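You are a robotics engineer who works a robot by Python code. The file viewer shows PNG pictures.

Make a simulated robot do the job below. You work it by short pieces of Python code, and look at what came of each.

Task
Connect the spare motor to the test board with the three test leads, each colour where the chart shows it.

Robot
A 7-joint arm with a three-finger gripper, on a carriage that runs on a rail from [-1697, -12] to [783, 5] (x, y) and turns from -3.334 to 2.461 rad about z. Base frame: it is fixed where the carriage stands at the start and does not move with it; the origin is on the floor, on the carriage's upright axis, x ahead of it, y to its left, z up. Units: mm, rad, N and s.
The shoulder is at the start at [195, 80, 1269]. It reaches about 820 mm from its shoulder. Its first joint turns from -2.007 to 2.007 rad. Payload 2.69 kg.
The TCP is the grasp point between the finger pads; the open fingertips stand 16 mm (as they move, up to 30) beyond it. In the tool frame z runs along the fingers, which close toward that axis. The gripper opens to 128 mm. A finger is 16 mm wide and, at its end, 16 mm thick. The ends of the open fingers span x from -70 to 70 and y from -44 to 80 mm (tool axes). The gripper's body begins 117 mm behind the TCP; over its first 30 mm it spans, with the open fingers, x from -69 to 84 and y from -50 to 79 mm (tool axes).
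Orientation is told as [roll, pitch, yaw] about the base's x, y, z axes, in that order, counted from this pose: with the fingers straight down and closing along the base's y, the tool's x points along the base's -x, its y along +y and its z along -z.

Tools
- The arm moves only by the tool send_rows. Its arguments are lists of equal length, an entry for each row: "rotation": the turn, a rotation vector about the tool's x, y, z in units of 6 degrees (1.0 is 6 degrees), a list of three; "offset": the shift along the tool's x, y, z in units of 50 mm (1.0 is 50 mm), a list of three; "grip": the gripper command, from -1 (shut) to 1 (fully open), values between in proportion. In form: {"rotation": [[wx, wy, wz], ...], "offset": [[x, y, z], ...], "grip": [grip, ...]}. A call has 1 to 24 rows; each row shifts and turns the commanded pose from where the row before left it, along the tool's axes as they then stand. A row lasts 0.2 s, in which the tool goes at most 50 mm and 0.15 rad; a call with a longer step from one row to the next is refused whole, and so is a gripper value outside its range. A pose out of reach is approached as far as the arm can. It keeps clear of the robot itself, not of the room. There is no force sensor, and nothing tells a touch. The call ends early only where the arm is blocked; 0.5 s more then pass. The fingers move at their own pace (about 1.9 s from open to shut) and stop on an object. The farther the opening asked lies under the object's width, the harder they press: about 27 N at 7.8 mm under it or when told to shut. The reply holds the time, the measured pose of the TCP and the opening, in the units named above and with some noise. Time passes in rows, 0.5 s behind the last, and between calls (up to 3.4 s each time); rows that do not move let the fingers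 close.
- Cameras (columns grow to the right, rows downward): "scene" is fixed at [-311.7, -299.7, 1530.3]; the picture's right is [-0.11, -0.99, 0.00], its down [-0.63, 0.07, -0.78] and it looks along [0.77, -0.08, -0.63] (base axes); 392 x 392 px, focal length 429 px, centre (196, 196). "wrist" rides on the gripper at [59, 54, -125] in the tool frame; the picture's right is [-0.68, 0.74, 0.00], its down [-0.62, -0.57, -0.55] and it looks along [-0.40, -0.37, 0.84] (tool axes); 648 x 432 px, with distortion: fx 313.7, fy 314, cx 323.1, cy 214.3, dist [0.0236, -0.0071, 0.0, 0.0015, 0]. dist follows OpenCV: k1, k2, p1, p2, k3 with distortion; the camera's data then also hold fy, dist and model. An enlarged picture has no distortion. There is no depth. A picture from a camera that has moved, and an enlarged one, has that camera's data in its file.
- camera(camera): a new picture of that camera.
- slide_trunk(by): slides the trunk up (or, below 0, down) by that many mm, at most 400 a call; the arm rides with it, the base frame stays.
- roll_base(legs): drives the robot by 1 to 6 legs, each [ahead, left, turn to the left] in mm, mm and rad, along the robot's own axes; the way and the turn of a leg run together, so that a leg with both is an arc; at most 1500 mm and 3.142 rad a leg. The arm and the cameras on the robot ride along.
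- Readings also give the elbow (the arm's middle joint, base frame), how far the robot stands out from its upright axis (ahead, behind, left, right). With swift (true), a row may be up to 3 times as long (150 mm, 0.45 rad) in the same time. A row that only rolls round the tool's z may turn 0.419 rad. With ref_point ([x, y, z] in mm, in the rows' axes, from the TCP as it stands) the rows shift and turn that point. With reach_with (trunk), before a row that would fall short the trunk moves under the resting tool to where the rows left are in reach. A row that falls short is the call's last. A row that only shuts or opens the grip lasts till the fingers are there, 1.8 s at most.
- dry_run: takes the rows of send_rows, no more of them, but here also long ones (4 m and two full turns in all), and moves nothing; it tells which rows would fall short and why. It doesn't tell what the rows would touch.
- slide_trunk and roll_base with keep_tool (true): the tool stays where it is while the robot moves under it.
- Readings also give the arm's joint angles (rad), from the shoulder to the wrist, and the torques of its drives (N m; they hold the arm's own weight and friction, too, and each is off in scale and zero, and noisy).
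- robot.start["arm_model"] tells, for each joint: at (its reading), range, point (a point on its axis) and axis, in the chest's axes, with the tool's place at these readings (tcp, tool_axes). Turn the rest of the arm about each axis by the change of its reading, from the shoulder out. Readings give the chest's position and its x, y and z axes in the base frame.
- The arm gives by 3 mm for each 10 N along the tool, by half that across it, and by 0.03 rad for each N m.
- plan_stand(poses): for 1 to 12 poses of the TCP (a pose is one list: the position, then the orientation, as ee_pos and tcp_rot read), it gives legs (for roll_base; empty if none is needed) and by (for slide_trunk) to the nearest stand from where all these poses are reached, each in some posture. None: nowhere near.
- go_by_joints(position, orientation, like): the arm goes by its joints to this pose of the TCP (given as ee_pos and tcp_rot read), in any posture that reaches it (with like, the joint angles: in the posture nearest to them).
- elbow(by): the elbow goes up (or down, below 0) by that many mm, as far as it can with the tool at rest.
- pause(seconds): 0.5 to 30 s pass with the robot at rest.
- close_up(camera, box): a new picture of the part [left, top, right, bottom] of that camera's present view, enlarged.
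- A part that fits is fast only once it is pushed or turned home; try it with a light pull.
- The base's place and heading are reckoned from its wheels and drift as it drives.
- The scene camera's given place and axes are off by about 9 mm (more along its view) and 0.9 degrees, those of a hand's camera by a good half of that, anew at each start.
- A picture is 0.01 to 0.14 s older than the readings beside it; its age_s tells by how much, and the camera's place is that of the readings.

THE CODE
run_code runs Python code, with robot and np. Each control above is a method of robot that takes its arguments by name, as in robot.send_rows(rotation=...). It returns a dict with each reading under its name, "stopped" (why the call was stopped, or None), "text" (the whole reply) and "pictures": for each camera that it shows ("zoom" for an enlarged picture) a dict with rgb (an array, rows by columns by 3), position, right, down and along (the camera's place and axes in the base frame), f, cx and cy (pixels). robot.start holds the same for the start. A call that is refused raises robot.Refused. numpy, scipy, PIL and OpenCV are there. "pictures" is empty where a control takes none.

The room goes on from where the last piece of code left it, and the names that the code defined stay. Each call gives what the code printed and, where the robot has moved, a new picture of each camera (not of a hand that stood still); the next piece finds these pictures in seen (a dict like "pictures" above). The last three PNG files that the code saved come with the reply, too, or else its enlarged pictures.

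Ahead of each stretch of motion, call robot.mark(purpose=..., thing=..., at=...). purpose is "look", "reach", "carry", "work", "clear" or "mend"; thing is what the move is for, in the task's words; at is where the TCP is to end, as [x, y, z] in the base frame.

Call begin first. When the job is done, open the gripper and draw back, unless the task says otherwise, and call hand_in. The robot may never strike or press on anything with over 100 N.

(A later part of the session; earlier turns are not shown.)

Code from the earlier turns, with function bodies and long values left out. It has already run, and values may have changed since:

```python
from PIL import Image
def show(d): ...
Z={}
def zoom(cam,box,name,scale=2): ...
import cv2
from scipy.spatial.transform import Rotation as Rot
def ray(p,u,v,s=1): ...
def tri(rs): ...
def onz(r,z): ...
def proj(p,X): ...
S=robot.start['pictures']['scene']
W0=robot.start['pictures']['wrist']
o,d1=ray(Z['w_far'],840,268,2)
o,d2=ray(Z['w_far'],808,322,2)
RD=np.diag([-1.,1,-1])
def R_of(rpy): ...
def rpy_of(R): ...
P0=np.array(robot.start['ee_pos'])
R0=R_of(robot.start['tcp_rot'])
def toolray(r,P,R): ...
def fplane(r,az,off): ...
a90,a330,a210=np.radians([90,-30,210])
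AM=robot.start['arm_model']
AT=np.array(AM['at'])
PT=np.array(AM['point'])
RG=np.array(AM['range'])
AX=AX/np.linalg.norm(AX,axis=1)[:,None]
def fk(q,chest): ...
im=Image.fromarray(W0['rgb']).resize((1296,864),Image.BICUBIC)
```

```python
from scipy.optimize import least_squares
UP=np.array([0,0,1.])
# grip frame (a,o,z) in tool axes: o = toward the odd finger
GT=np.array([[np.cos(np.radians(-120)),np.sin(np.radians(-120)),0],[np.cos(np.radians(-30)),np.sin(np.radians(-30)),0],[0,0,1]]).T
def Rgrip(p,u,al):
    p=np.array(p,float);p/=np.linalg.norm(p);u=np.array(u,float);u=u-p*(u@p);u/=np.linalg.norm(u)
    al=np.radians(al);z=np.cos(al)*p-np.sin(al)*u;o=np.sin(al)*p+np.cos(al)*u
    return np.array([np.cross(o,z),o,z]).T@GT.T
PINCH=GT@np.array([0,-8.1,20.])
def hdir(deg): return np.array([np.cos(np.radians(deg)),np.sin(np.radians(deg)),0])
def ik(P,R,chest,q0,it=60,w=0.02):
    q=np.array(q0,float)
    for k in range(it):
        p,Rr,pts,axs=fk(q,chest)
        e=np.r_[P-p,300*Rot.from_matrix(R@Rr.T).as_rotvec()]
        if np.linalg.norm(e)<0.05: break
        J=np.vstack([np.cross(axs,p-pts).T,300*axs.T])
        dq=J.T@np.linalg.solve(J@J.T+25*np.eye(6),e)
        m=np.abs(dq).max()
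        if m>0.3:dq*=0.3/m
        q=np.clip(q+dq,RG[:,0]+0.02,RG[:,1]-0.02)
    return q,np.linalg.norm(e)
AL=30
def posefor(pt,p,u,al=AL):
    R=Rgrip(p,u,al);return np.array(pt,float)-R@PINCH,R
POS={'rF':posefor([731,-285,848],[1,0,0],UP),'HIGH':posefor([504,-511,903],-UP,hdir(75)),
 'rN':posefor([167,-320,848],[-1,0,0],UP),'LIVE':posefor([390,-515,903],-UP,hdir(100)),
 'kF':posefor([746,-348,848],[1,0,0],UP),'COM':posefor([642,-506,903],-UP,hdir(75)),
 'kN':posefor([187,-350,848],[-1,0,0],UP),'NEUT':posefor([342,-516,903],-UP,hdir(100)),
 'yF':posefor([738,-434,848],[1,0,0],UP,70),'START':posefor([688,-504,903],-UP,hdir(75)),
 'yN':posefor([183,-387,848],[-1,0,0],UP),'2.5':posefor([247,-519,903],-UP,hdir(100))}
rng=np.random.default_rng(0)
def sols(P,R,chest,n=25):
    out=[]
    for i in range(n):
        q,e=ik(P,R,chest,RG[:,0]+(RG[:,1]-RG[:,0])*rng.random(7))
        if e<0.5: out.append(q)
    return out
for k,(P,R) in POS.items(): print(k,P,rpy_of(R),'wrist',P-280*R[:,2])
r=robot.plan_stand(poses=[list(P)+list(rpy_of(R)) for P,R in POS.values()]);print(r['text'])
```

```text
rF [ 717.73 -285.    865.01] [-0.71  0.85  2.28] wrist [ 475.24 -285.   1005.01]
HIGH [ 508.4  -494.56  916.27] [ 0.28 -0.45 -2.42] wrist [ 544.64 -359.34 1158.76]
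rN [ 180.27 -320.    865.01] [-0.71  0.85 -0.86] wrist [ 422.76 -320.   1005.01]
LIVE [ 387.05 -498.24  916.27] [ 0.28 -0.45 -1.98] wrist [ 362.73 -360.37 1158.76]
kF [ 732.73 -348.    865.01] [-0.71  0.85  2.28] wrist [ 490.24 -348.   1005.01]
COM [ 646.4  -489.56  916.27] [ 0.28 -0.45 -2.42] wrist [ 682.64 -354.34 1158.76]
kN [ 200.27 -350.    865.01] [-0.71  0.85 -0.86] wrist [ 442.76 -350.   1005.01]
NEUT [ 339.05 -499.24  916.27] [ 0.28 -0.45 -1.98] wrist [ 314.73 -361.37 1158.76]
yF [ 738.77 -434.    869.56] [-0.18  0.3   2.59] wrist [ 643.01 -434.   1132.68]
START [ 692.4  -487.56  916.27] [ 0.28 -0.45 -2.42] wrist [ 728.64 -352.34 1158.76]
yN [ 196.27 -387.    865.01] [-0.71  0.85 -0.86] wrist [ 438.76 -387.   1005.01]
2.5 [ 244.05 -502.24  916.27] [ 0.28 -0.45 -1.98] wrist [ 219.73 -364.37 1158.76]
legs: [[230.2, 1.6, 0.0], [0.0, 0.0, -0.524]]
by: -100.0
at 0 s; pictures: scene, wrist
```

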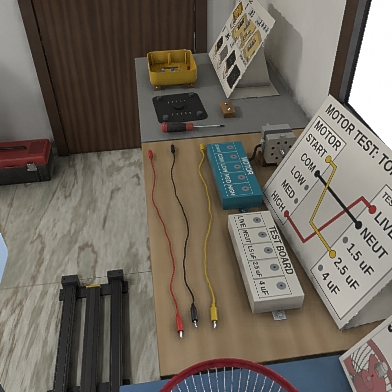

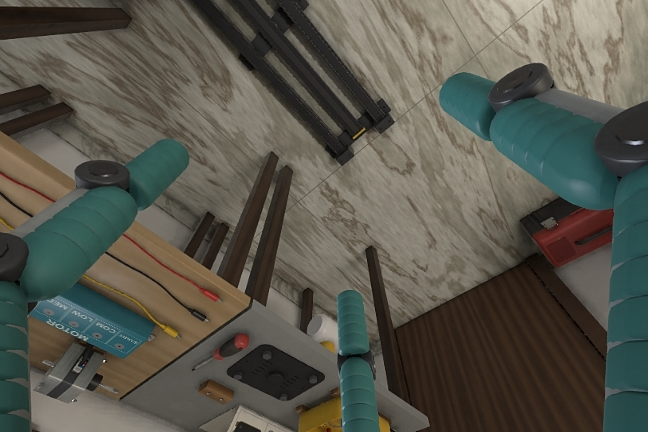

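```python
def interp(P1,R1,P2,R2,n,rv=None):
    if rv is None: rv=Rot.from_matrix(R2@R1.T).as_rotvec()
    return [(P1+(P2-P1)*t,Rot.from_rotvec(rv*t).as_matrix()@R1) for t in np.linspace(0,1,n+1)[1:]]
for cx,cz in [(230,1240),(300,1240),(300,1289)]:
    chest=np.array([cx,0,cz*1.]);print('stand',chest)
    for k in ['rF','HIGH','rN','LIVE','START','yN','2.5']:
        P,R=POS[k];ss=sols(P,R,chest,14)
        ss=sorted(ss,key=lambda q:(q[5]>0,q[0]))
        print(k,len(ss))
        for q in ss[::max(1,len(ss)//4)]: print('    ',q,'elbow',fk(q,chest)[2][3])
```

```text
8  2.11 -2.12  1.27  0.69] elbow [ 427.11 -390.4  1229.91]
     [ 1.23 -0.1   1.52  2.2  -1.81  1.05  0.93] elbow [ 464.89 -409.26 1219.04]
     [ 1.81 -1.03  1.47  2.04 -1.25  0.95  0.63] elbow [ 459.34 -356.02 1235.03]
LIVE 5
     [-0.63  2.32  1.19  1.26 -2.41 -0.28  2.83] elbow [ 383.91 -185.46 1315.32]
     [ 1.73 -0.6   0.89  2.48  0.42 -0.86  0.84] elbow [ 370.25 -376.38 1393.78]
     [ 1.93 -0.91  0.89  2.39  0.5  -0.75  0.8 ] elbow [ 360.27 -356.44 1394.38]
     [ 1.93 -0.91  0.89  2.38  0.5  -0.75  0.8 ] elbow [ 360.28 -356.41 1394.38]
     [ 1.93 -0.91  0.89  2.38  0.5  -0.75  0.8 ] elbow [ 360.28 -356.4  1394.38]
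START 8
     [-0.43  1.39  1.47  0.58  2.84 -0.96 -1.16] elbow [ 599.61 -170.09 1234.2 ]
     [ 0.05  0.83  1.15  1.35  2.34 -0.6  -0.69] elbow [ 622.23 -222.59 1324.31]
     [-0.21  1.15  1.27  1.05 -0.93  0.71  1.81] elbow [ 612.86 -195.71 1291.44]
     [ 1.5  -1.07  1.23  1.14 -0.99  0.96  2.2 ] elbow [ 558.38 -274.27 1301.81]
yN 7
     [ 0.33  1.24  1.46  1.63  1.94 -1.23 -2.33] elbow [ 438.59 -340.93 1236.16]
     [ 0.66  0.83  1.45  1.83  1.91 -1.22 -2.12] elbow [ 438.42 -384.58 1240.69]
     [ 1.77 -0.86  1.45  1.82  2.48 -1.14 -2.19] elbow [ 435.27 -382.63 1240.65]
     [ 0.29  1.29  1.47  1.6  -1.87  1.23  0.09] elbow [ 439.13 -333.82 1234.62]
     [ 1.37 -0.27  1.45  1.96 -1.56  1.11  0.52] elbow [ 451.57 -412.09 1239.01]
     [ 1.78 -0.87  1.45  1.82 -1.28  1.14  0.33] elbow [ 435.08 -382.12 1240.61]
     [ 1.79 -0.88  1.45  1.81 -1.28  1.15  0.33] elbow [ 434.4  -381.28 1240.58]
2.5 4
     [ 0.24  1.93  1.04  1.67 -1.58 -0.42  1.62] elbow [ 293.12 -256.81 1355.21]
     [ 0.8   1.39  0.92  2.12 -0.81 -0.53  0.83] elbow [ 254.3  -316.01 1386.81]
     [ 0.92  1.25  0.9   2.2  -0.68 -0.58  0.72] elbow [ 244.36 -328.75 1390.41]
     [ 0.98  1.18  0.9   2.24  2.22  0.61 -2.77] elbow [ 239.67 -334.64 1391.73]
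stand [ 300.    0. 1240.]
rF 5
     [-0.25  1.94  1.46  1.68 -1.35 -1.23 -2.27] elbow [ 479.5  -248.31 1237.78]
     [ 0.46  1.22  1.49  2.12 -1.07 -1.24 -2.81] elbow [ 466.84 -357.33 1229.16]
     [ 0.19  1.54  1.45  1.97  1.25  1.21 -0.13] elbow [ 470.51 -314.95 1238.73]
     [ 1.85 -1.15  1.5   2.15  2.    1.75 -0.33] elbow [ 537.32 -337.76 1226.18]
     [ 1.88 -1.18  1.49  2.13  2.02  1.73 -0.31] elbow [ 534.59 -334.57 1227.66]
HIGH 6
     [-0.89  2.29  1.31  0.95  2.77 -0.52 -1.64] elbow [ 509.05 -160.03 1279.46]
     [-0.55  2.    1.15  1.35 -0.98  0.27  1.68] elbow [ 525.72 -193.3  1324.94]
     [-0.38  1.86  1.09  1.52 -1.41  0.21  2.14] elbow [ 530.91 -211.18 1341.53]
     [-0.23  1.72  1.04  1.66 -1.96  0.21  2.69] elbow [ 534.27 -229.12 1354.93]
     [-0.13  1.62  1.01  1.75 -2.25  0.24  2.96] elbow [ 535.69 -241.   1362.4 ]
     [-0.12  1.62  1.01  1.76 -2.27  0.24  2.98] elbow [ 535.78 -241.99 1362.97]
rN 6
     [ 0.3   1.58  1.45  1.85  1.54 -1.3  -2.09] elbow [ 421.97 -322.   1240.69]
     [ 0.73  1.09  1.48  2.1   1.53 -1.42 -1.75] elbow [ 406.13 -385.37 1230.84]
     [-0.2   2.03  1.49  1.48 -2.05  1.19  0.  ] elbow [ 441.42 -248.23 1228.74]
     [-0.19  2.01  1.49  1.5  -2.06  1.19  0.02] elbow [ 441.02 -250.69 1229.54]
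     [-0.09  1.93  1.47  1.58 -2.12  1.2   0.09] elbow [ 438.27 -265.1  1233.7 ]
     [-0.03  1.88  1.46  1.62 -2.16  1.21  0.13] elbow [ 436.3  -273.7  1235.72]
LIVE 5
     [ 1.93 -0.63  0.89  2.5   0.3  -0.9   0.79] elbow [ 369.02 -383.44 1393.21]
     [ 1.93 -0.63  0.89  2.5   0.3  -0.9   0.79] elbow [ 369.02 -383.44 1393.21]
     [-0.06  2.02  1.05  1.64  1.49  0.32 -1.63] elbow [ 414.12 -237.02 1352.9 ]
     [ 0.1   1.89  1.01  1.77  1.77  0.34 -1.96] elbow [ 409.68 -254.92 1364.24]
     [ 0.18  1.82  0.99  1.84  1.88  0.36 -2.09] elbow [ 406.91 -263.4  1368.98]
START 12
     [-0.66  1.73  1.45  0.61  2.84 -0.88 -1.29] elbow [ 622.43 -157.57 1238.39]
     [ 0.11  0.9   1.04  1.66  1.85 -0.44 -0.36] elbow [ 658.34 -241.68 1354.62]
     [-0.69  1.76  1.7   0.05 -0.75  1.21  1.11] elbow [ 615.62 -145.72 1167.49]
     [ 0.76  0.01  0.97  1.9  -1.7   0.52  2.97] elbow [ 659.21 -285.47 1373.83]
yN 7
     [ 1.47 -0.17  1.47  2.04  1.93 -1.16 -1.88] elbow [ 451.92 -435.22 1235.37]
     [ 1.85 -0.76  1.45  1.94  2.2  -1.11 -2.04] elbow [ 449.37 -407.73 1239.56]
     [ 1.93 -0.87  1.45  1.9   2.26 -1.12 -2.09] elbow [ 445.49 -399.17 1240.3 ]
     [-0.51  2.21  1.99  0.09 -1.57  1.45 -1.05] elbow [ 466.29 -168.85 1089.87]
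     [-0.33  2.06  1.67  0.87 -1.72  1.25 -0.52] elbow [ 464.17 -227.73 1176.88]
     [ 1.38 -0.02  1.47  2.04 -1.91  1.19  0.63] elbow [ 449.57 -437.21 1235.04]
     [ 1.93 -0.88  1.45  1.9  -1.48  1.12  0.44] elbow [ 445.67 -399.07 1240.28]
2.5 2
     [ 1.93  0.01  0.89  2.45 -0.2  -0.81  0.58] elbow [ 215.62 -375.05 1394.14]
     [ 1.1   1.22  0.92  2.12  1.91  0.54 -2.58] elbow [ 259.82 -321.63 1387.06]
stand [ 300.    0. 1289.]
rF 7
     [-0.7   2.28  1.71  1.12  1.03  1.27  0.53] elbow [ 476.57 -178.99 1215.51]
     [-0.69  2.28  1.7   1.13  1.03  1.27  0.53] elbow [ 476.8  -180.17 1216.09]
     [-0.17  1.87  1.62  1.54  1.12  1.23  0.16] elbow [ 478.86 -255.36 1238.79]
     [ 0.3   1.42  1.63  1.84  1.29  1.21 -0.2 ] elbow [ 468.89 -327.29 1236.78]
     [ 1.83 -1.12  1.66  1.97  2.01  1.73 -0.32] elbow [ 534.46 -336.05 1227.36]
     [ 1.87 -1.17  1.66  1.95  2.02  1.71 -0.29] elbow [ 531.19 -332.08 1229.08]
     [ 1.93 -1.25  1.65  1.92  2.05  1.67 -0.25] elbow [ 524.66 -325.11 1231.95]
HIGH 7
     [-0.28  1.76  1.2   1.54  1.11 -0.23 -0.16] elbow [ 534.31 -236.64 1359.72]
     [ 0.14  1.34  1.11  1.9   0.57 -0.46  0.53] elbow [ 538.92 -294.   1385.12]
     [ 1.4  -0.49  1.08  2.26  0.91 -0.77  0.98] elbow [ 551.25 -368.09 1394.17]
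     [ 1.47 -0.59  1.08  2.24  0.94 -0.74  0.95] elbow [ 548.18 -363.81 1394.36]
     [ 1.89 -1.15  1.09  2.02  1.3  -0.59  0.61] elbow [ 512.62 -330.66 1390.48]
     [-0.89  2.29  1.47  0.81 -0.66  0.5   1.27] elbow [ 509.53 -162.55 1283.59]
     [ 1.26 -0.26  1.08  2.3  -2.74  0.81 -2.56] elbow [ 555.25 -375.6  1393.65]
rN 8
     [-0.46  2.23  1.73  1.02  1.93 -1.19 -2.74] elbow [ 446.15 -202.18 1207.8 ]
     [ 0.46  1.42  1.62  1.77  1.53 -1.34 -1.98] elbow [ 415.93 -341.39 1239.63]
     [ 1.75 -0.68  1.68  2.01  1.96 -1.02 -1.7 ] elbow [ 467.11 -401.52 1221.66]
     [ 1.65 -0.52  1.7   2.03 -1.82  1.06  0.94] elbow [ 465.11 -410.88 1218.31]
LIVE 6
     [-0.35  2.26  1.28  1.3  -1.85 -0.3   2.09] elbow [ 413.48 -215.17 1337.34]
     [ 0.01  1.97  1.18  1.62 -1.14 -0.34  1.3 ] elbow [ 407.06 -257.3  1366.02]
     [ 0.39  1.62  1.1   1.93 -0.62 -0.51  0.8 ] elbow [ 388.52 -306.07 1386.63]
     [ 0.59  1.42  1.08  2.07 -0.44 -0.62  0.67] elbow [ 376.05 -331.96 1392.33]
     [ 1.45  0.2   1.11  2.47  0.15 -1.12  0.7 ] elbow [ 357.38 -428.26 1384.37]
     [ 1.93 -0.63  1.1   2.41  0.34 -1.04  0.84] elbow [ 375.89 -408.55 1389.07]
START 4
     [-0.63  1.71  1.62  0.44  2.84 -0.87 -1.3 ] elbow [ 622.72 -157.49 1238.58]
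     [ 0.34  0.6   1.15  1.72  1.51 -0.47  0.09] elbow [ 671.81 -275.22 1374.1 ]
     [ 0.72  0.06  1.13  1.82  1.52 -0.53  0.28] elbow [ 672.62 -297.   1380.9 ]
     [-0.54  1.61  1.48  0.77 -0.84  0.69  1.61] elbow [ 632.33 -173.94 1278.93]
yN 9
     [ 0.49  1.27  1.63  1.52  1.72 -1.23 -2.27] elbow [ 445.07 -353.41 1238.22]
     [-0.14  1.89  1.79  0.85 -1.79  1.21 -0.39] elbow [ 465.2  -246.89 1192.69]
     [ 0.71  1.    1.62  1.67 -2.14  1.26  0.33] elbow [ 439.06 -385.45 1240.7 ]
     [ 1.93 -0.88  1.62  1.72 -1.48  1.13  0.42] elbow [ 443.67 -395.5  1240.49]
     [ 1.93 -0.88  1.62  1.72 -1.48  1.13  0.42] elbow [ 443.67 -395.5  1240.49]
2.5 6
     [ 1.03  1.31  1.09  1.99 -0.87 -0.57  0.76] elbow [ 252.79 -330.12 1389.57]
     [ 1.57  0.59  1.08  2.3  -0.35 -0.82  0.49] elbow [ 208.71 -380.76 1393.59]
     [ 1.88  0.09  1.09  2.36 -0.15 -0.93  0.54] elbow [ 205.24 -398.12 1391.55]
     [ 1.93  0.01  1.09  2.36 -0.12 -0.93  0.55] elbow [ 206.31 -399.03 1391.47]
     [ 1.93  0.01  1.09  2.36 -0.12 -0.93  0.55] elbow [ 206.31 -399.03 1391.47]
     [ 0.69  1.66  1.15  1.72  1.56  0.49 -2.19] elbow [ 287.03 -296.12 1374.09]
at 0 s; pictures: none, as the robot has not moved
```

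```python
for i in range(3):
    r=robot.camera(camera='wrist');p=r['pictures']['wrist']
    print(r.get('ee_pos'),r.get('tcp_rot'),r.get('clock'),p['position'],np.round(p['right']*1000,1),p['age_s'])
print(r.keys())
for n,b in dict(s_mot=[205,135,270,200],s_b1=[225,205,290,270],s_b2=[240,245,305,310],s_far=[143,130,208,195],s_near=[165,290,230,355]).items():
    p=robot.close_up(camera='scene',box=b)['pictures']['zoom'];Z[n]=p
    print(n,p['f'],p['cx'],p['cy'])
for n in ['s_mot','s_b1','s_b2']:
    Image.fromarray(Z[n]['rgb']).resize((1176,1176),Image.BICUBIC).save(n+'.png')
```

```text
None None None [ 543.9  187.1 1269.4] [675.6 737.3   0.6] 0.093
None None None [ 543.9  187.1 1269.4] [675.6 737.3   0.6] 0.093
None None None [ 543.9  187.1 1269.4] [675.6 737.3   0.6] 0.093
dict_keys(['stopped', 'text', 'taken', 'pictures'])
s_mot 2587.0 -54.3 367.9
s_b1 2587.0 -174.9 -54.3
s_b2 2587.0 -265.4 -295.5
s_far 2587.0 319.6 398.0
s_near 2587.0 187.0 -566.9
at 0 s; pictures: s_mot.png, s_b1.png, s_b2.png
```

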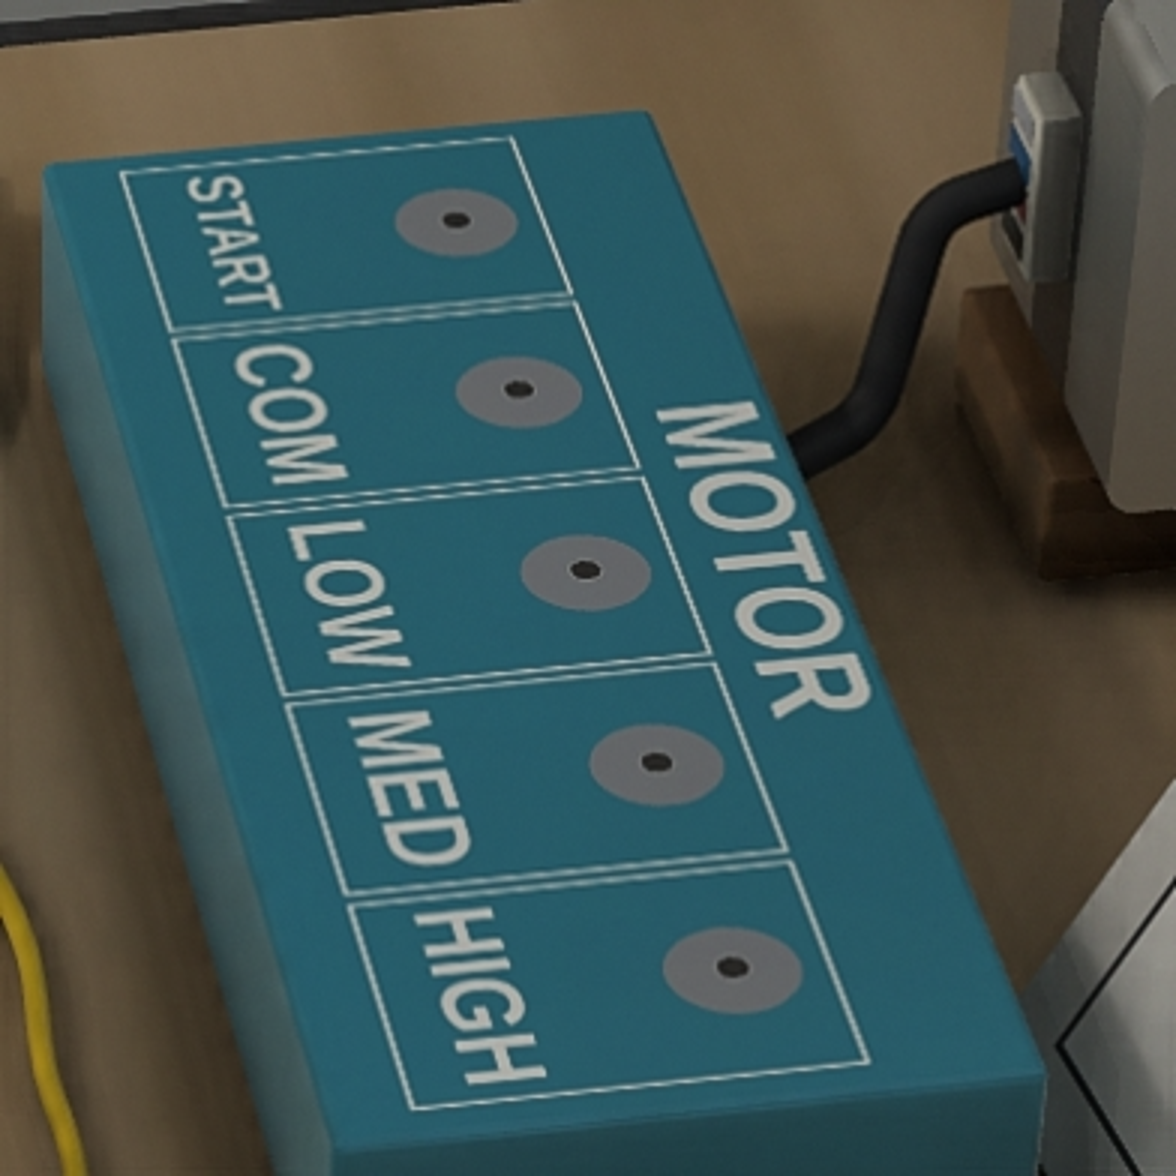

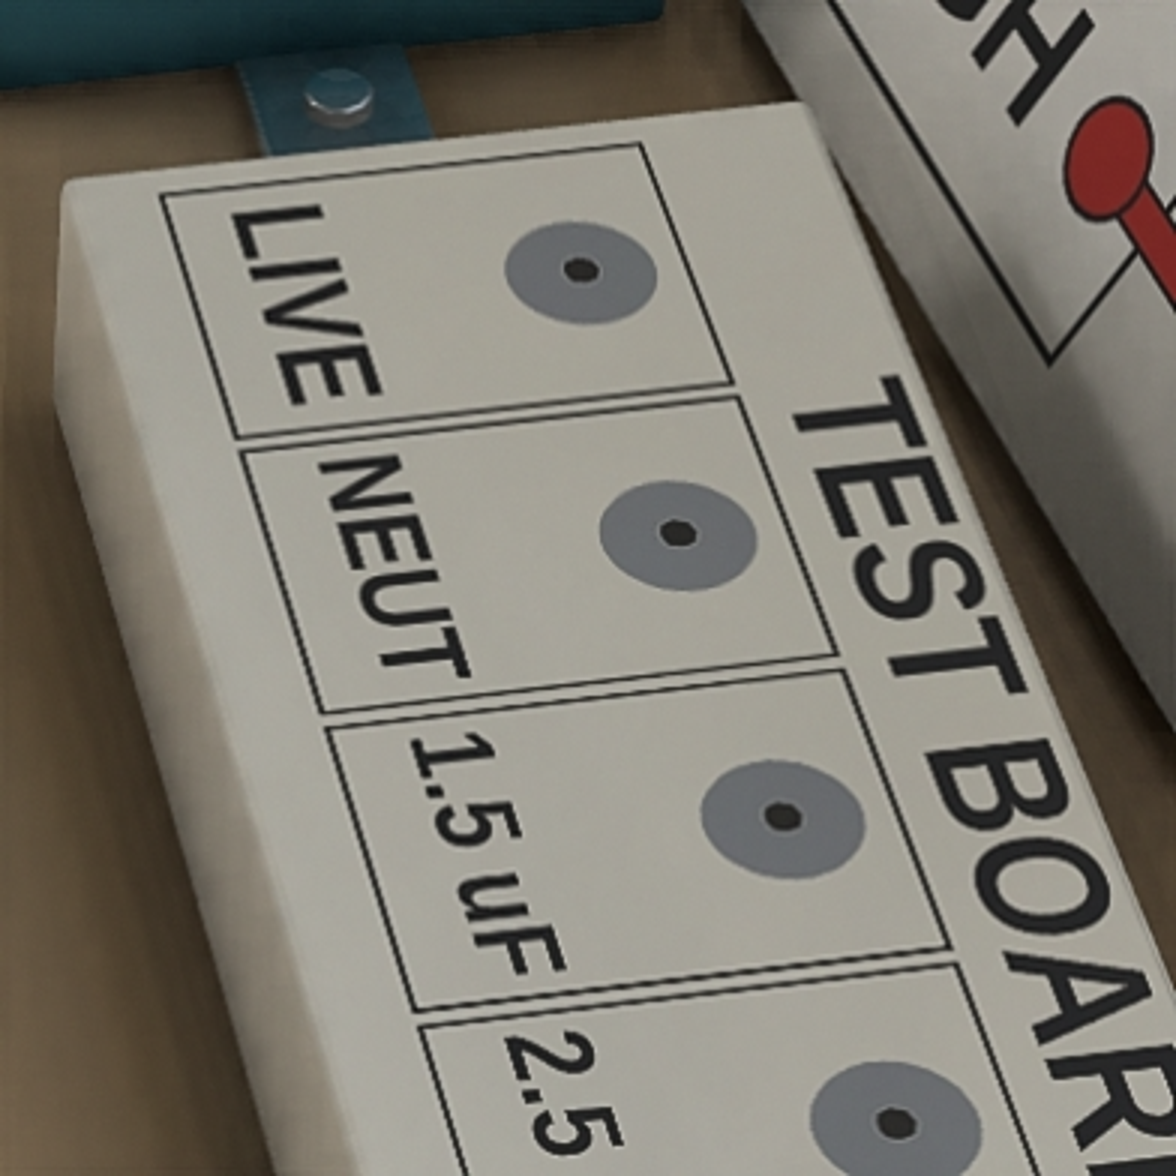

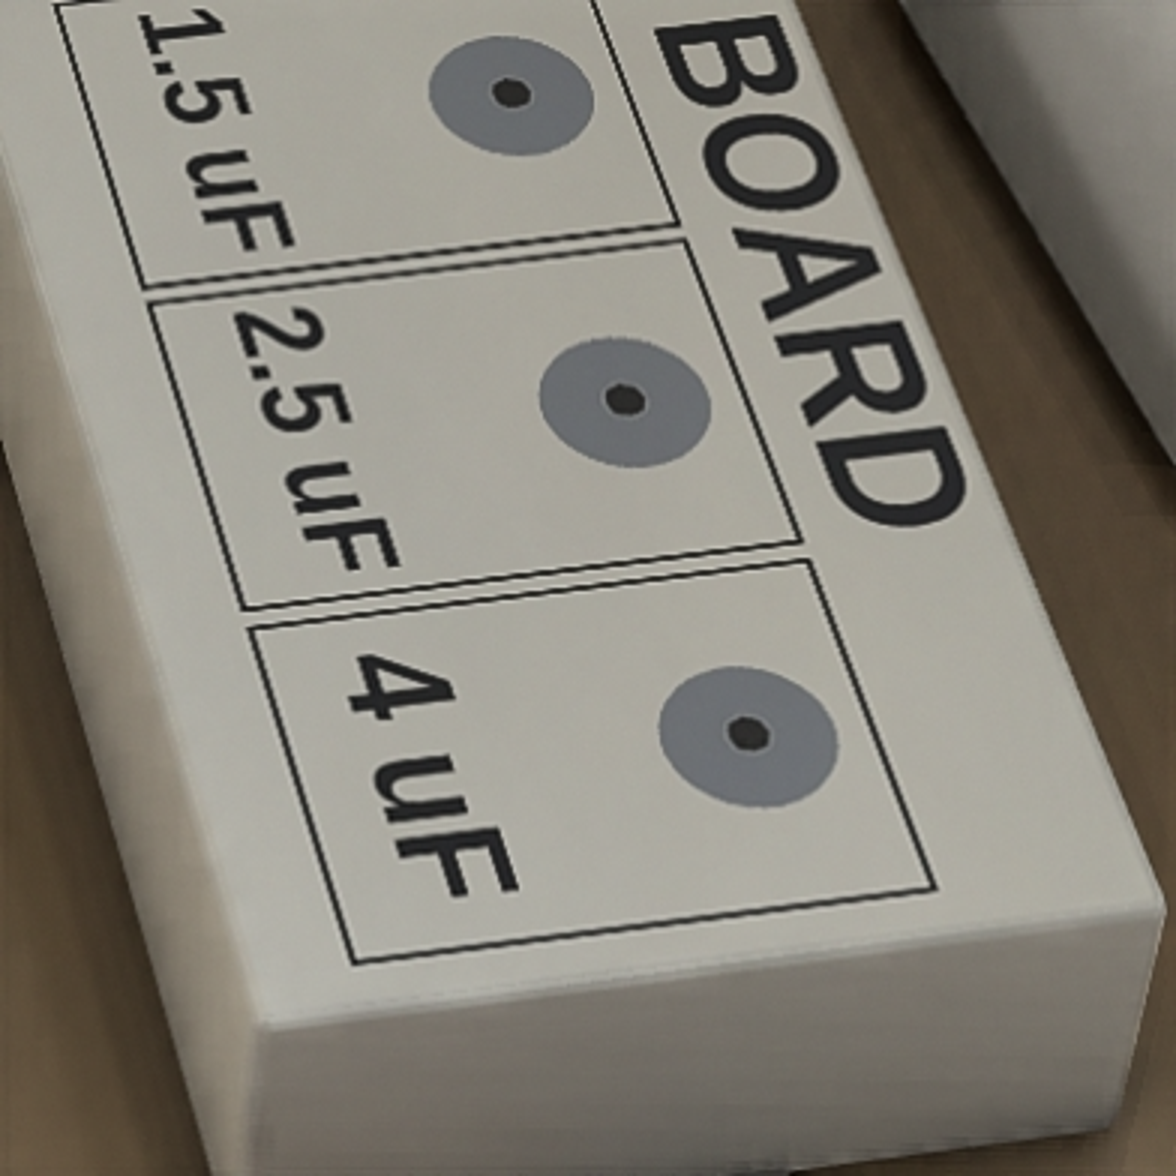

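```python
def ring(p,u,v,rad,dbg=False):
    """centre of the grey ring around (u,v); rad = rough largest radius in px"""
    im=cv2.GaussianBlur(p['rgb'].astype(np.float32),(0,0),0.8)
    pts=[]
    for th in np.linspace(0,2*np.pi,72,endpoint=False):
        rs=np.linspace(0.3*rad,1.35*rad,120)
        xs=(u+rs*np.cos(th)).astype(np.float32);ys=(v+rs*np.sin(th)).astype(np.float32)
        pr=cv2.remap(im,xs[None],ys[None],cv2.INTER_LINEAR)[0]
        g=np.linalg.norm(pr[2:]-pr[:-2],axis=1);i=np.argmax(g>0.6*g.max())
        while i+1<len(g) and g[i+1]>g[i]: i+=1
        pts.append([xs[i+1],ys[i+1]])
    pts=np.array(pts,np.float32);keep=np.ones(len(pts),bool)
    for k in range(4):
        (cx,cy),(a,b),an=cv2.fitEllipse(pts[keep]);t=np.radians(an)
        q=(pts-[cx,cy])@np.array([[np.cos(t),-np.sin(t)],[np.sin(t),np.cos(t)]])
        e=np.abs(np.hypot(q[:,0]/(a/2),q[:,1]/(b/2))-1)*min(a,b)/2
        keep=e<max(0.4,2.5*np.median(e))
    return np.array([cx,cy]),(round(a,1),round(b,1),int(keep.sum()),round(float(np.median(e)),2))
OBS=[]  # (view, picture, name, uv)
for pic,n,u,v,rad in [('s_mot','START',456,221,61),('s_mot','COM',518,391,63),('s_mot','LOW',586,572,65),('s_mot','MED',656,764,67),('s_mot','HIGH',732,969,70),
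    ('s_b1','LIVE',581,272,77),('s_b1','NEUT',678,535,79),('s_b2','1.5',511,95,83),('s_b2','2.5',625,401,86),('s_b2','4',748,736,90)]:
    c,info=ring(Z[pic],(u-1)/3,(v-1)/3,rad/3);OBS.append(('scene',Z[pic],n,c));print(n,c,info,onz(ray(Z[pic],*c),878))
for n,b in dict(o90=[425,55,533,127],o330=[105,125,213,197],o210=[300,280,408,352]).items():
    Z[n]=robot.close_up(camera='wrist',box=b)['pictures']['zoom']
robot.mark(purpose='reach',thing='red test lead',at=[863,133,1145])
r=robot.roll_base(legs=[[260,0,0]]);print(r['text'])
```

```text
START [155.51  70.11] (27.9, 46.3, 51, 0.68) [ 697.42 -508.36  878.  ]
COM [175.43 128.54] (38.3, 44.9, 72, 4.49) [ 648.16 -508.94  878.  ]
LOW [197.93 182.71] (40.7, 48.4, 50, 1.15) [ 604.99 -511.21  878.  ]
MED [222.33 253.27] (28.1, 52.3, 52, 0.48) [ 552.51 -511.91  878.  ]
HIGH [247.56 322.39] (28.4, 54.5, 52, 0.41) [ 504.56 -513.09  878.  ]
LIVE [197.21  89.15] (35.7, 58.8, 52, 0.59) [ 388.51 -516.43  878.  ]
NEUT [229.57 177.56] (36.9, 61.4, 51, 0.52) [ 340.7  -517.62  878.  ]
1.5 [173.52  25.03] (52.1, 62.1, 52, 0.55) [ 296.19 -519.42  878.  ]
2.5 [212.09 133.01] (43.6, 67.3, 53, 0.77) [ 246.33 -520.32  878.  ]
4 [253.44 244.42] (47.1, 70.0, 53, 0.72) [ 199.12 -521.66  878.  ]
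clock: 2.5
ee_pos: [861.4, 134.2, 1145.3]
tcp_rot: [0.002, 0.0, -0.002]
gripper_width: 128.0
joint angles: [-0.532, 0.401, 0.597, 1.475, -0.349, 1.26, -0.218]
joint torques: [-0.2, -0.15, -12.62, -0.95, 0.07, 0.09, 0.07]
elbow: [643.2, 104.7, 1507.9]
trunk travel left (down, up): [-906.0, 84.0]
robot x, y, heading: [255.9, 0.5, -0.002]
stands out: [737.0, 2165.0, 233.0, 219.0]
chest position: [257.6, 1.6, 1288.4]
chest axes: [[1.0, -0.0016, 0.0005], [0.0016, 1.0, 0.0], [-0.0005, 0.0, 1.0]]
at 2 s; pictures: scene, wrist, 023_zoom.png, 024_zoom.png, 025_zoom.png
```

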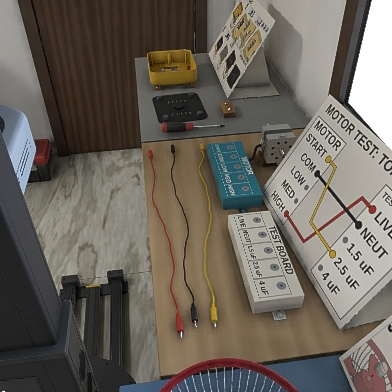

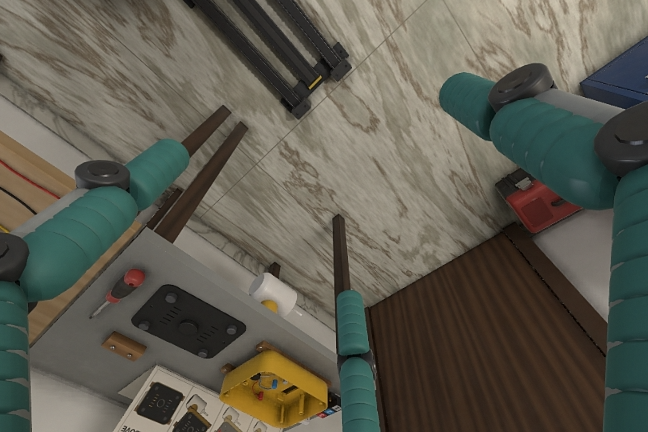

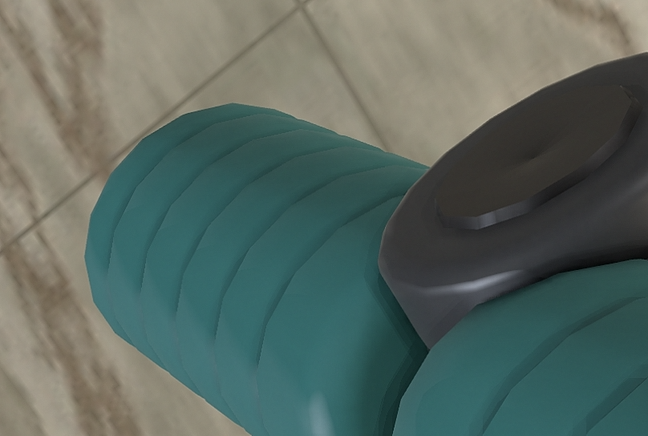

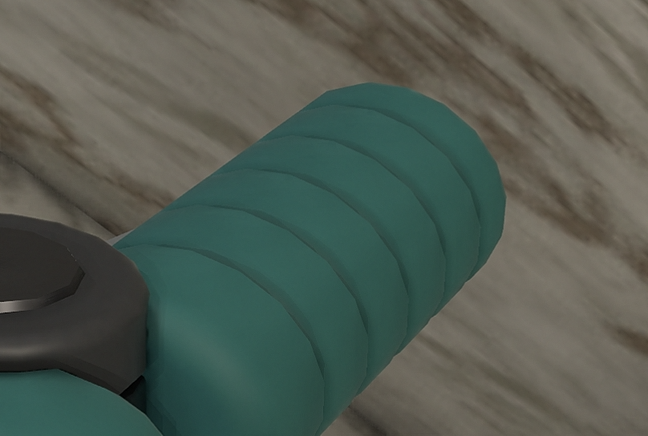

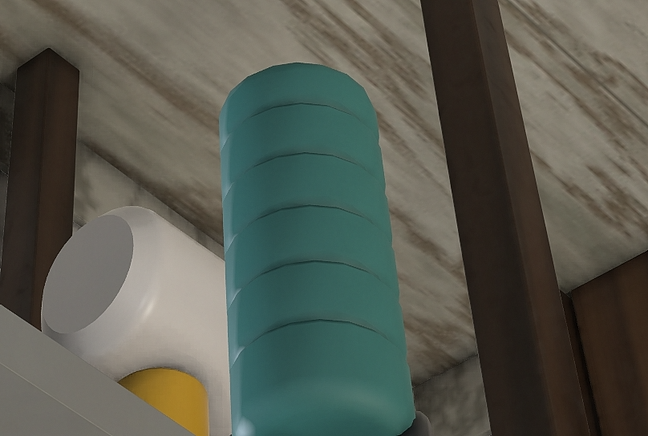

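```python
LAST=r
CP=np.array(r['ee_pos']);CR=R_of(r['tcp_rot']);CG=1.0
def g_of(w): return w/64.-1
def rows_from(path,P=None,R=None):
    P=CP if P is None else P;R=CR if R is None else R
    rot=[];off=[];gr=[]
    for (p,Rn,g) in path:
        off.append((R.T@(p-P)/50).tolist());rot.append((Rot.from_matrix(R.T@Rn).as_rotvec()/np.radians(6)).tolist());gr.append(float(g))
        P,R=p,Rn
    return dict(rotation=rot,offset=off,grip=gr)
def dry(poses):
    r=robot.dry_run(**rows_from([(p,R,0) for p,R in poses]));print(r['text']);return r
def up(pose,dz,back=0):
    return pose[0]+UP*dz-back*pose[1][:,2],pose[1]
print(Rot.from_matrix(POS['rF'][1]@CR.T).as_rotvec())
dry([up(POS['rF'],70,20),POS['rF'],up(POS['rF'],60),up(POS['HIGH'],40),POS['HIGH']]);
dry([up(POS['rF'],70,20),POS['rF'],up(POS['rF'],60),up(POS['HIGH'],40),POS['HIGH'],up(POS['HIGH'],40,60),up(POS['rN'],70),POS['rN'],up(POS['rN'],70),up(POS['LIVE'],40),POS['LIVE'],up(POS['LIVE'],40,60),up(POS['kF'],70)]);
def ring(p,u,v,rad):
    im=cv2.GaussianBlur(p['rgb'].astype(np.float32),(0,0),0.7)
    def samp(xs,ys): return cv2.remap(im,np.float32(xs)[None],np.float32(ys)[None],cv2.INTER_LINEAR)[0]
    th=np.linspace(0,2*np.pi,72,endpoint=False)
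    ci=np.median(samp(u+0.42*rad*np.cos(th),v+0.42*rad*np.sin(th)),0);co=np.median(samp(u+1.15*rad*np.cos(th),v+1.15*rad*np.sin(th)),0)
    w=(co-ci)/((co-ci)@(co-ci));pts=[]
    for t in th:
        rs=np.linspace(0.38*rad,1.3*rad,200);xs=u+rs*np.cos(t);ys=v+rs*np.sin(t)
        s=(samp(xs,ys)-ci)@w
        i=np.argmax(s>0.5)
        if i>0 and 0<=xs[i]<im.shape[1]-1 and 0<=ys[i]<im.shape[0]-1: pts.append([xs[i],ys[i]])
    pts=np.array(pts,np.float32);keep=np.ones(len(pts),bool)
    for k in range(5):
        (cx,cy),(a,b),an=cv2.fitEllipse(pts[keep]);t=np.radians(an)
        q=(pts-[cx,cy])@np.array([[np.cos(t),-np.sin(t)],[np.sin(t),np.cos(t)]])
        e=np.abs(np.hypot(q[:,0]/(a/2),q[:,1]/(b/2))-1)*min(a,b)/2
        keep=e<max(0.4,2.5*np.median(e))
    return np.array([cx,cy]),(round(a,1),round(b,1),int(keep.sum()),round(float(np.median(e)),2))
OBS=[]
for pic,n,u,v,rad in [('s_mot','START',456,221,61),('s_mot','COM',518,391,63),('s_mot','LOW',586,572,65),('s_mot','MED',656,764,67),('s_mot','HIGH',732,969,70),
    ('s_b1','LIVE',581,272,77),('s_b1','NEUT',678,535,79),('s_b2','1.5',511,95,83),('s_b2','2.5',625,401,86),('s_b2','4',748,736,90)]:
    c,info=ring(Z[pic],(u-1)/3,(v-1)/3,rad/3);OBS.append(('scene',Z[pic],n,c));print(n,c,info,onz(ray(Z[pic],*c),878))
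```

```text
[-1.33 -0.36  2.31]
would fall short: row 1, 2, 3, 4, 5 (row 1: the arm would meet the robot's body; short by 133.0 mm and 0.716 rad; another posture of the arm reaches the last pose; with reach_with the robot looks for a place from which the rows are in reach)
would fall short: row 1, 2, 3, 4, 5, 6, 7, 10, 13 (row 1: the arm would meet the robot's body; short by 133.0 mm and 0.716 rad; another posture of the arm reaches the last pose; with reach_with the robot looks for a place from which the rows are in reach)
START [151.59  73.71] (22.5, 40.8, 72, 0.04) [ 694.55 -506.01  878.  ]
COM [172.52 130.31] (23.7, 42.2, 72, 0.03) [ 646.89 -507.38  878.  ]
LOW [194.74 190.46] (25.3, 43.6, 72, 0.04) [ 599.31 -508.73  878.  ]
MED [218.4 254.5] (27.0, 45.1, 72, 0.04) [ 551.83 -510.09  878.  ]
HIGH [243.77 323.03] (28.7, 46.5, 72, 0.04) [ 504.31 -511.47  878.  ]
LIVE [193.22  90.57] (34.1, 51.2, 72, 0.04) [ 387.9  -514.77  878.  ]
NEUT [225.65 178.19] (36.5, 53.1, 72, 0.04) [ 340.54 -516.14  878.  ]
1.5 [170.03  31.54] (39.4, 55.4, 72, 0.07) [ 293.28 -517.47  878.  ]
2.5 [207.79 133.7 ] (42.7, 58.1, 72, 0.05) [ 246.19 -518.82  878.  ]
4 [248.96 245.25] (46.0, 60.8, 72, 0.06) [ 198.95 -520.16  878.  ]
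at 2 s; pictures: scene, wrist
```

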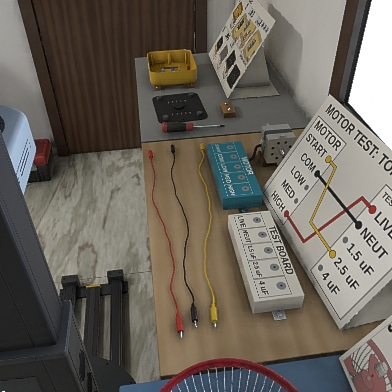

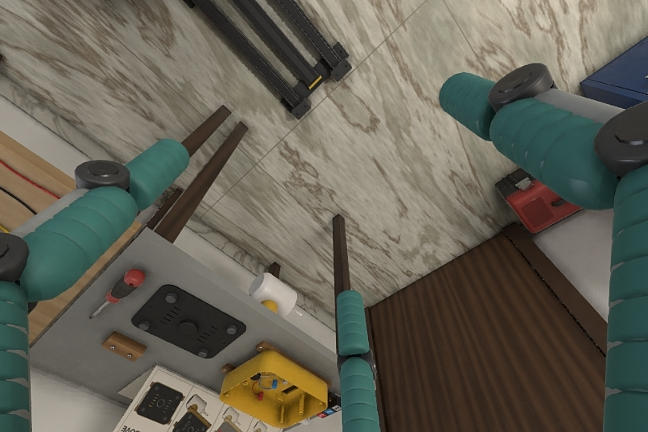

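```python
def wc(P,R): return P-280*R[:,2]
def wpath(A,B,n,bulge=np.zeros(3),rv=None):
    W1,W2=wc(*A),wc(*B)
    out=[]
    if rv is None: rv=Rot.from_matrix(B[1]@A[1].T).as_rotvec()
    for t in np.linspace(0,1,n+1)[1:]:
        R=Rot.from_rotvec(rv*t).as_matrix()@A[1];W=W1+(W2-W1)*t+4*t*(1-t)*np.array(bulge,float)
        out.append((W+280*R[:,2],R))
    return out
pre=up(POS['rF'],70,20)
for b in ([0,0,0],[60,-60,0],[80,-100,-20]):
    print(b);dry(wpath((CP,CR),pre,8,b)+[POS['rF'],up(POS['rF'],60)]+wpath(up(POS['rF'],60),up(POS['HIGH'],40),4)+[POS['HIGH']])
```

```text
[0, 0, 0]
would fall short: row 6, 7, 8, 9, 10, 11, 12, 13, 14, 15 (row 6: the arm would meet the robot's body; short by 20.0 mm and 0.175 rad; another posture of the arm reaches the last pose; with reach_with the robot looks for a place from which the rows are in reach)
[60, -60, 0]
every row is in reach
[80, -100, -20]
every row is in reach
at 2 s; pictures: scene, wrist
```

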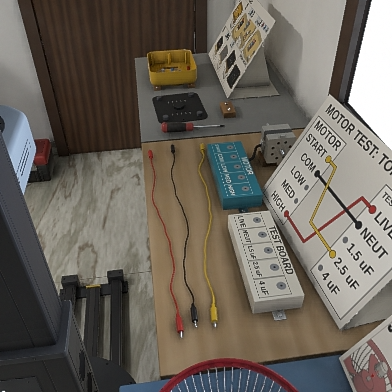

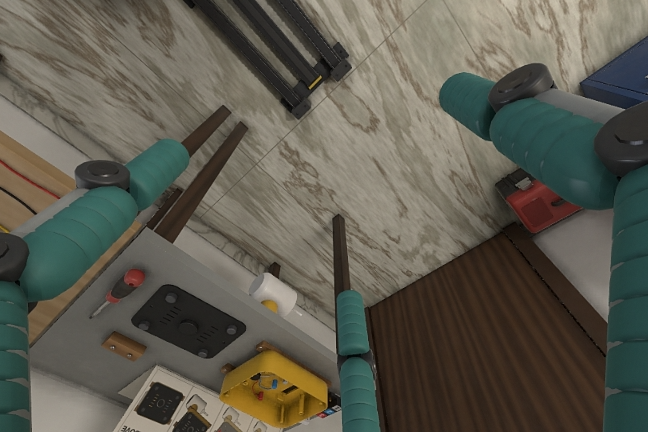

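```python
VIEWS={}
def meas(r): return np.array(r['ee_pos']),R_of(r['tcp_rot'])
def send(path,quiet=False,**kw):
    """path: list of (P,R,grip)"""
    global CP,CR,CG,LAST
    for i in range(0,len(path),24):
        seg=path[i:i+24]
        r=robot.send_rows(**rows_from(seg),**kw);LAST=r
        CP,CR,CG=np.array(seg[-1][0]),seg[-1][1],seg[-1][2]
        if r['stopped']: print('STOPPED',r['text']);break
    P,R=meas(r)
    if not quiet:
        print('t',r['clock'],'P',P,'dP',P-CP,'dR(mrad)',1000*Rot.from_matrix(R@CR.T).as_rotvec(),'w',r['gripper_width'])
        print(' q',r['joint angles'],'tq',r['joint torques'],'chest z',r['chest position'][2])
    return r
def resample(fn,vmax=48,wmax=0.14,ease=True,N=400):
    """fn(t)->(P,R); cut into rows under the limits with eased ends"""
    ts=np.linspace(0,1,N+1);ps=[fn(t) for t in ts]
    c=np.r_[0,np.cumsum([max(np.linalg.norm(b[0]-a[0])/vmax,np.linalg.norm(Rot.from_matrix(a[1].T@b[1]).as_rotvec())/wmax) for a,b in zip(ps,ps[1:])])]
    L=c[-1]
    if L<1e-6: return [fn(1.0)]
    if ease and L>2:
        n=int(np.ceil(L+1));w=np.ones(n);w[0]=w[-1]=0.5
    else:
        n=int(np.ceil(L));w=np.ones(n)
    s=np.cumsum(w)/w.sum()*L
    return [fn(float(np.interp(x,c,ts))) for x in s]
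def wfn(A,B,bulge=(0,0,0),rv=None,L=280):
    W1,W2=A[0]-L*A[1][:,2],B[0]-L*B[1][:,2]
    if rv is None: rv=Rot.from_matrix(B[1]@A[1].T).as_rotvec()
    def fn(t):
        R=Rot.from_rotvec(rv*t).as_matrix()@A[1]
        return W1+(W2-W1)*t+4*t*(1-t)*np.array(bulge,float)+L*R[:,2],R
    return fn
pre=up(POS['rF'],70,20)
path=resample(wfn((CP,CR),pre,[60,-60,0]))
print(len(path),np.array([p for p,R in path])[::2])
robot.mark(purpose='reach',thing='red test lead, motor-end plug',at=POS['rF'][0].tolist())
r=send([(p,R,g_of(26)) for p,R in path])
```

```text
21 [[ 860.09  111.97 1138.03]
 [ 856.35   22.6  1110.12]
 [ 854.71  -65.67 1084.41]
 [ 854.03 -142.75 1062.91]
 [ 852.21 -205.61 1045.05]
 [ 846.83 -253.24 1029.58]
 [ 835.38 -285.36 1015.11]
 [ 815.4  -302.5  1000.12]
 [ 784.74 -305.93  983.18]
 [ 741.64 -297.57  962.97]
 [ 700.41 -285.    945.01]]
t 7.2 P [ 699.5 -283.8  945.7] dP [-0.91  1.2   0.69] dR(mrad) [-5.12 -4.69  2.69] w 26.1
 q [-0.918, 2.381, 1.466, 1.278, -1.351, -1.239, -1.82] tq [0.3, -0.8, -14.87, 0.22, 0.81, -0.72, 0.04] chest z 1291.1
at 7 s; pictures: scene, wrist
```

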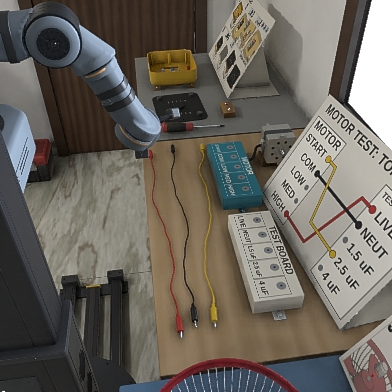

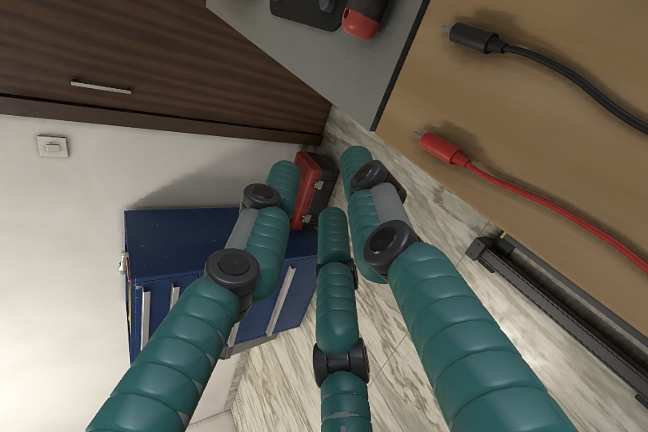

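```python
def keep(name):
    VIEWS[name]=meas(LAST)
keep('v1');W1=seen['wrist'];Z['W1']=W1
zoom('wrist',[230,130,440,290],'v1_f')
zoom('wrist',[390,110,498,182],'v1_r')
zoom('wrist',[420,0,528,72],'v1_k')
```

```text
at 7 s; pictures: v1_f.png, v1_r.png, v1_k.png
```

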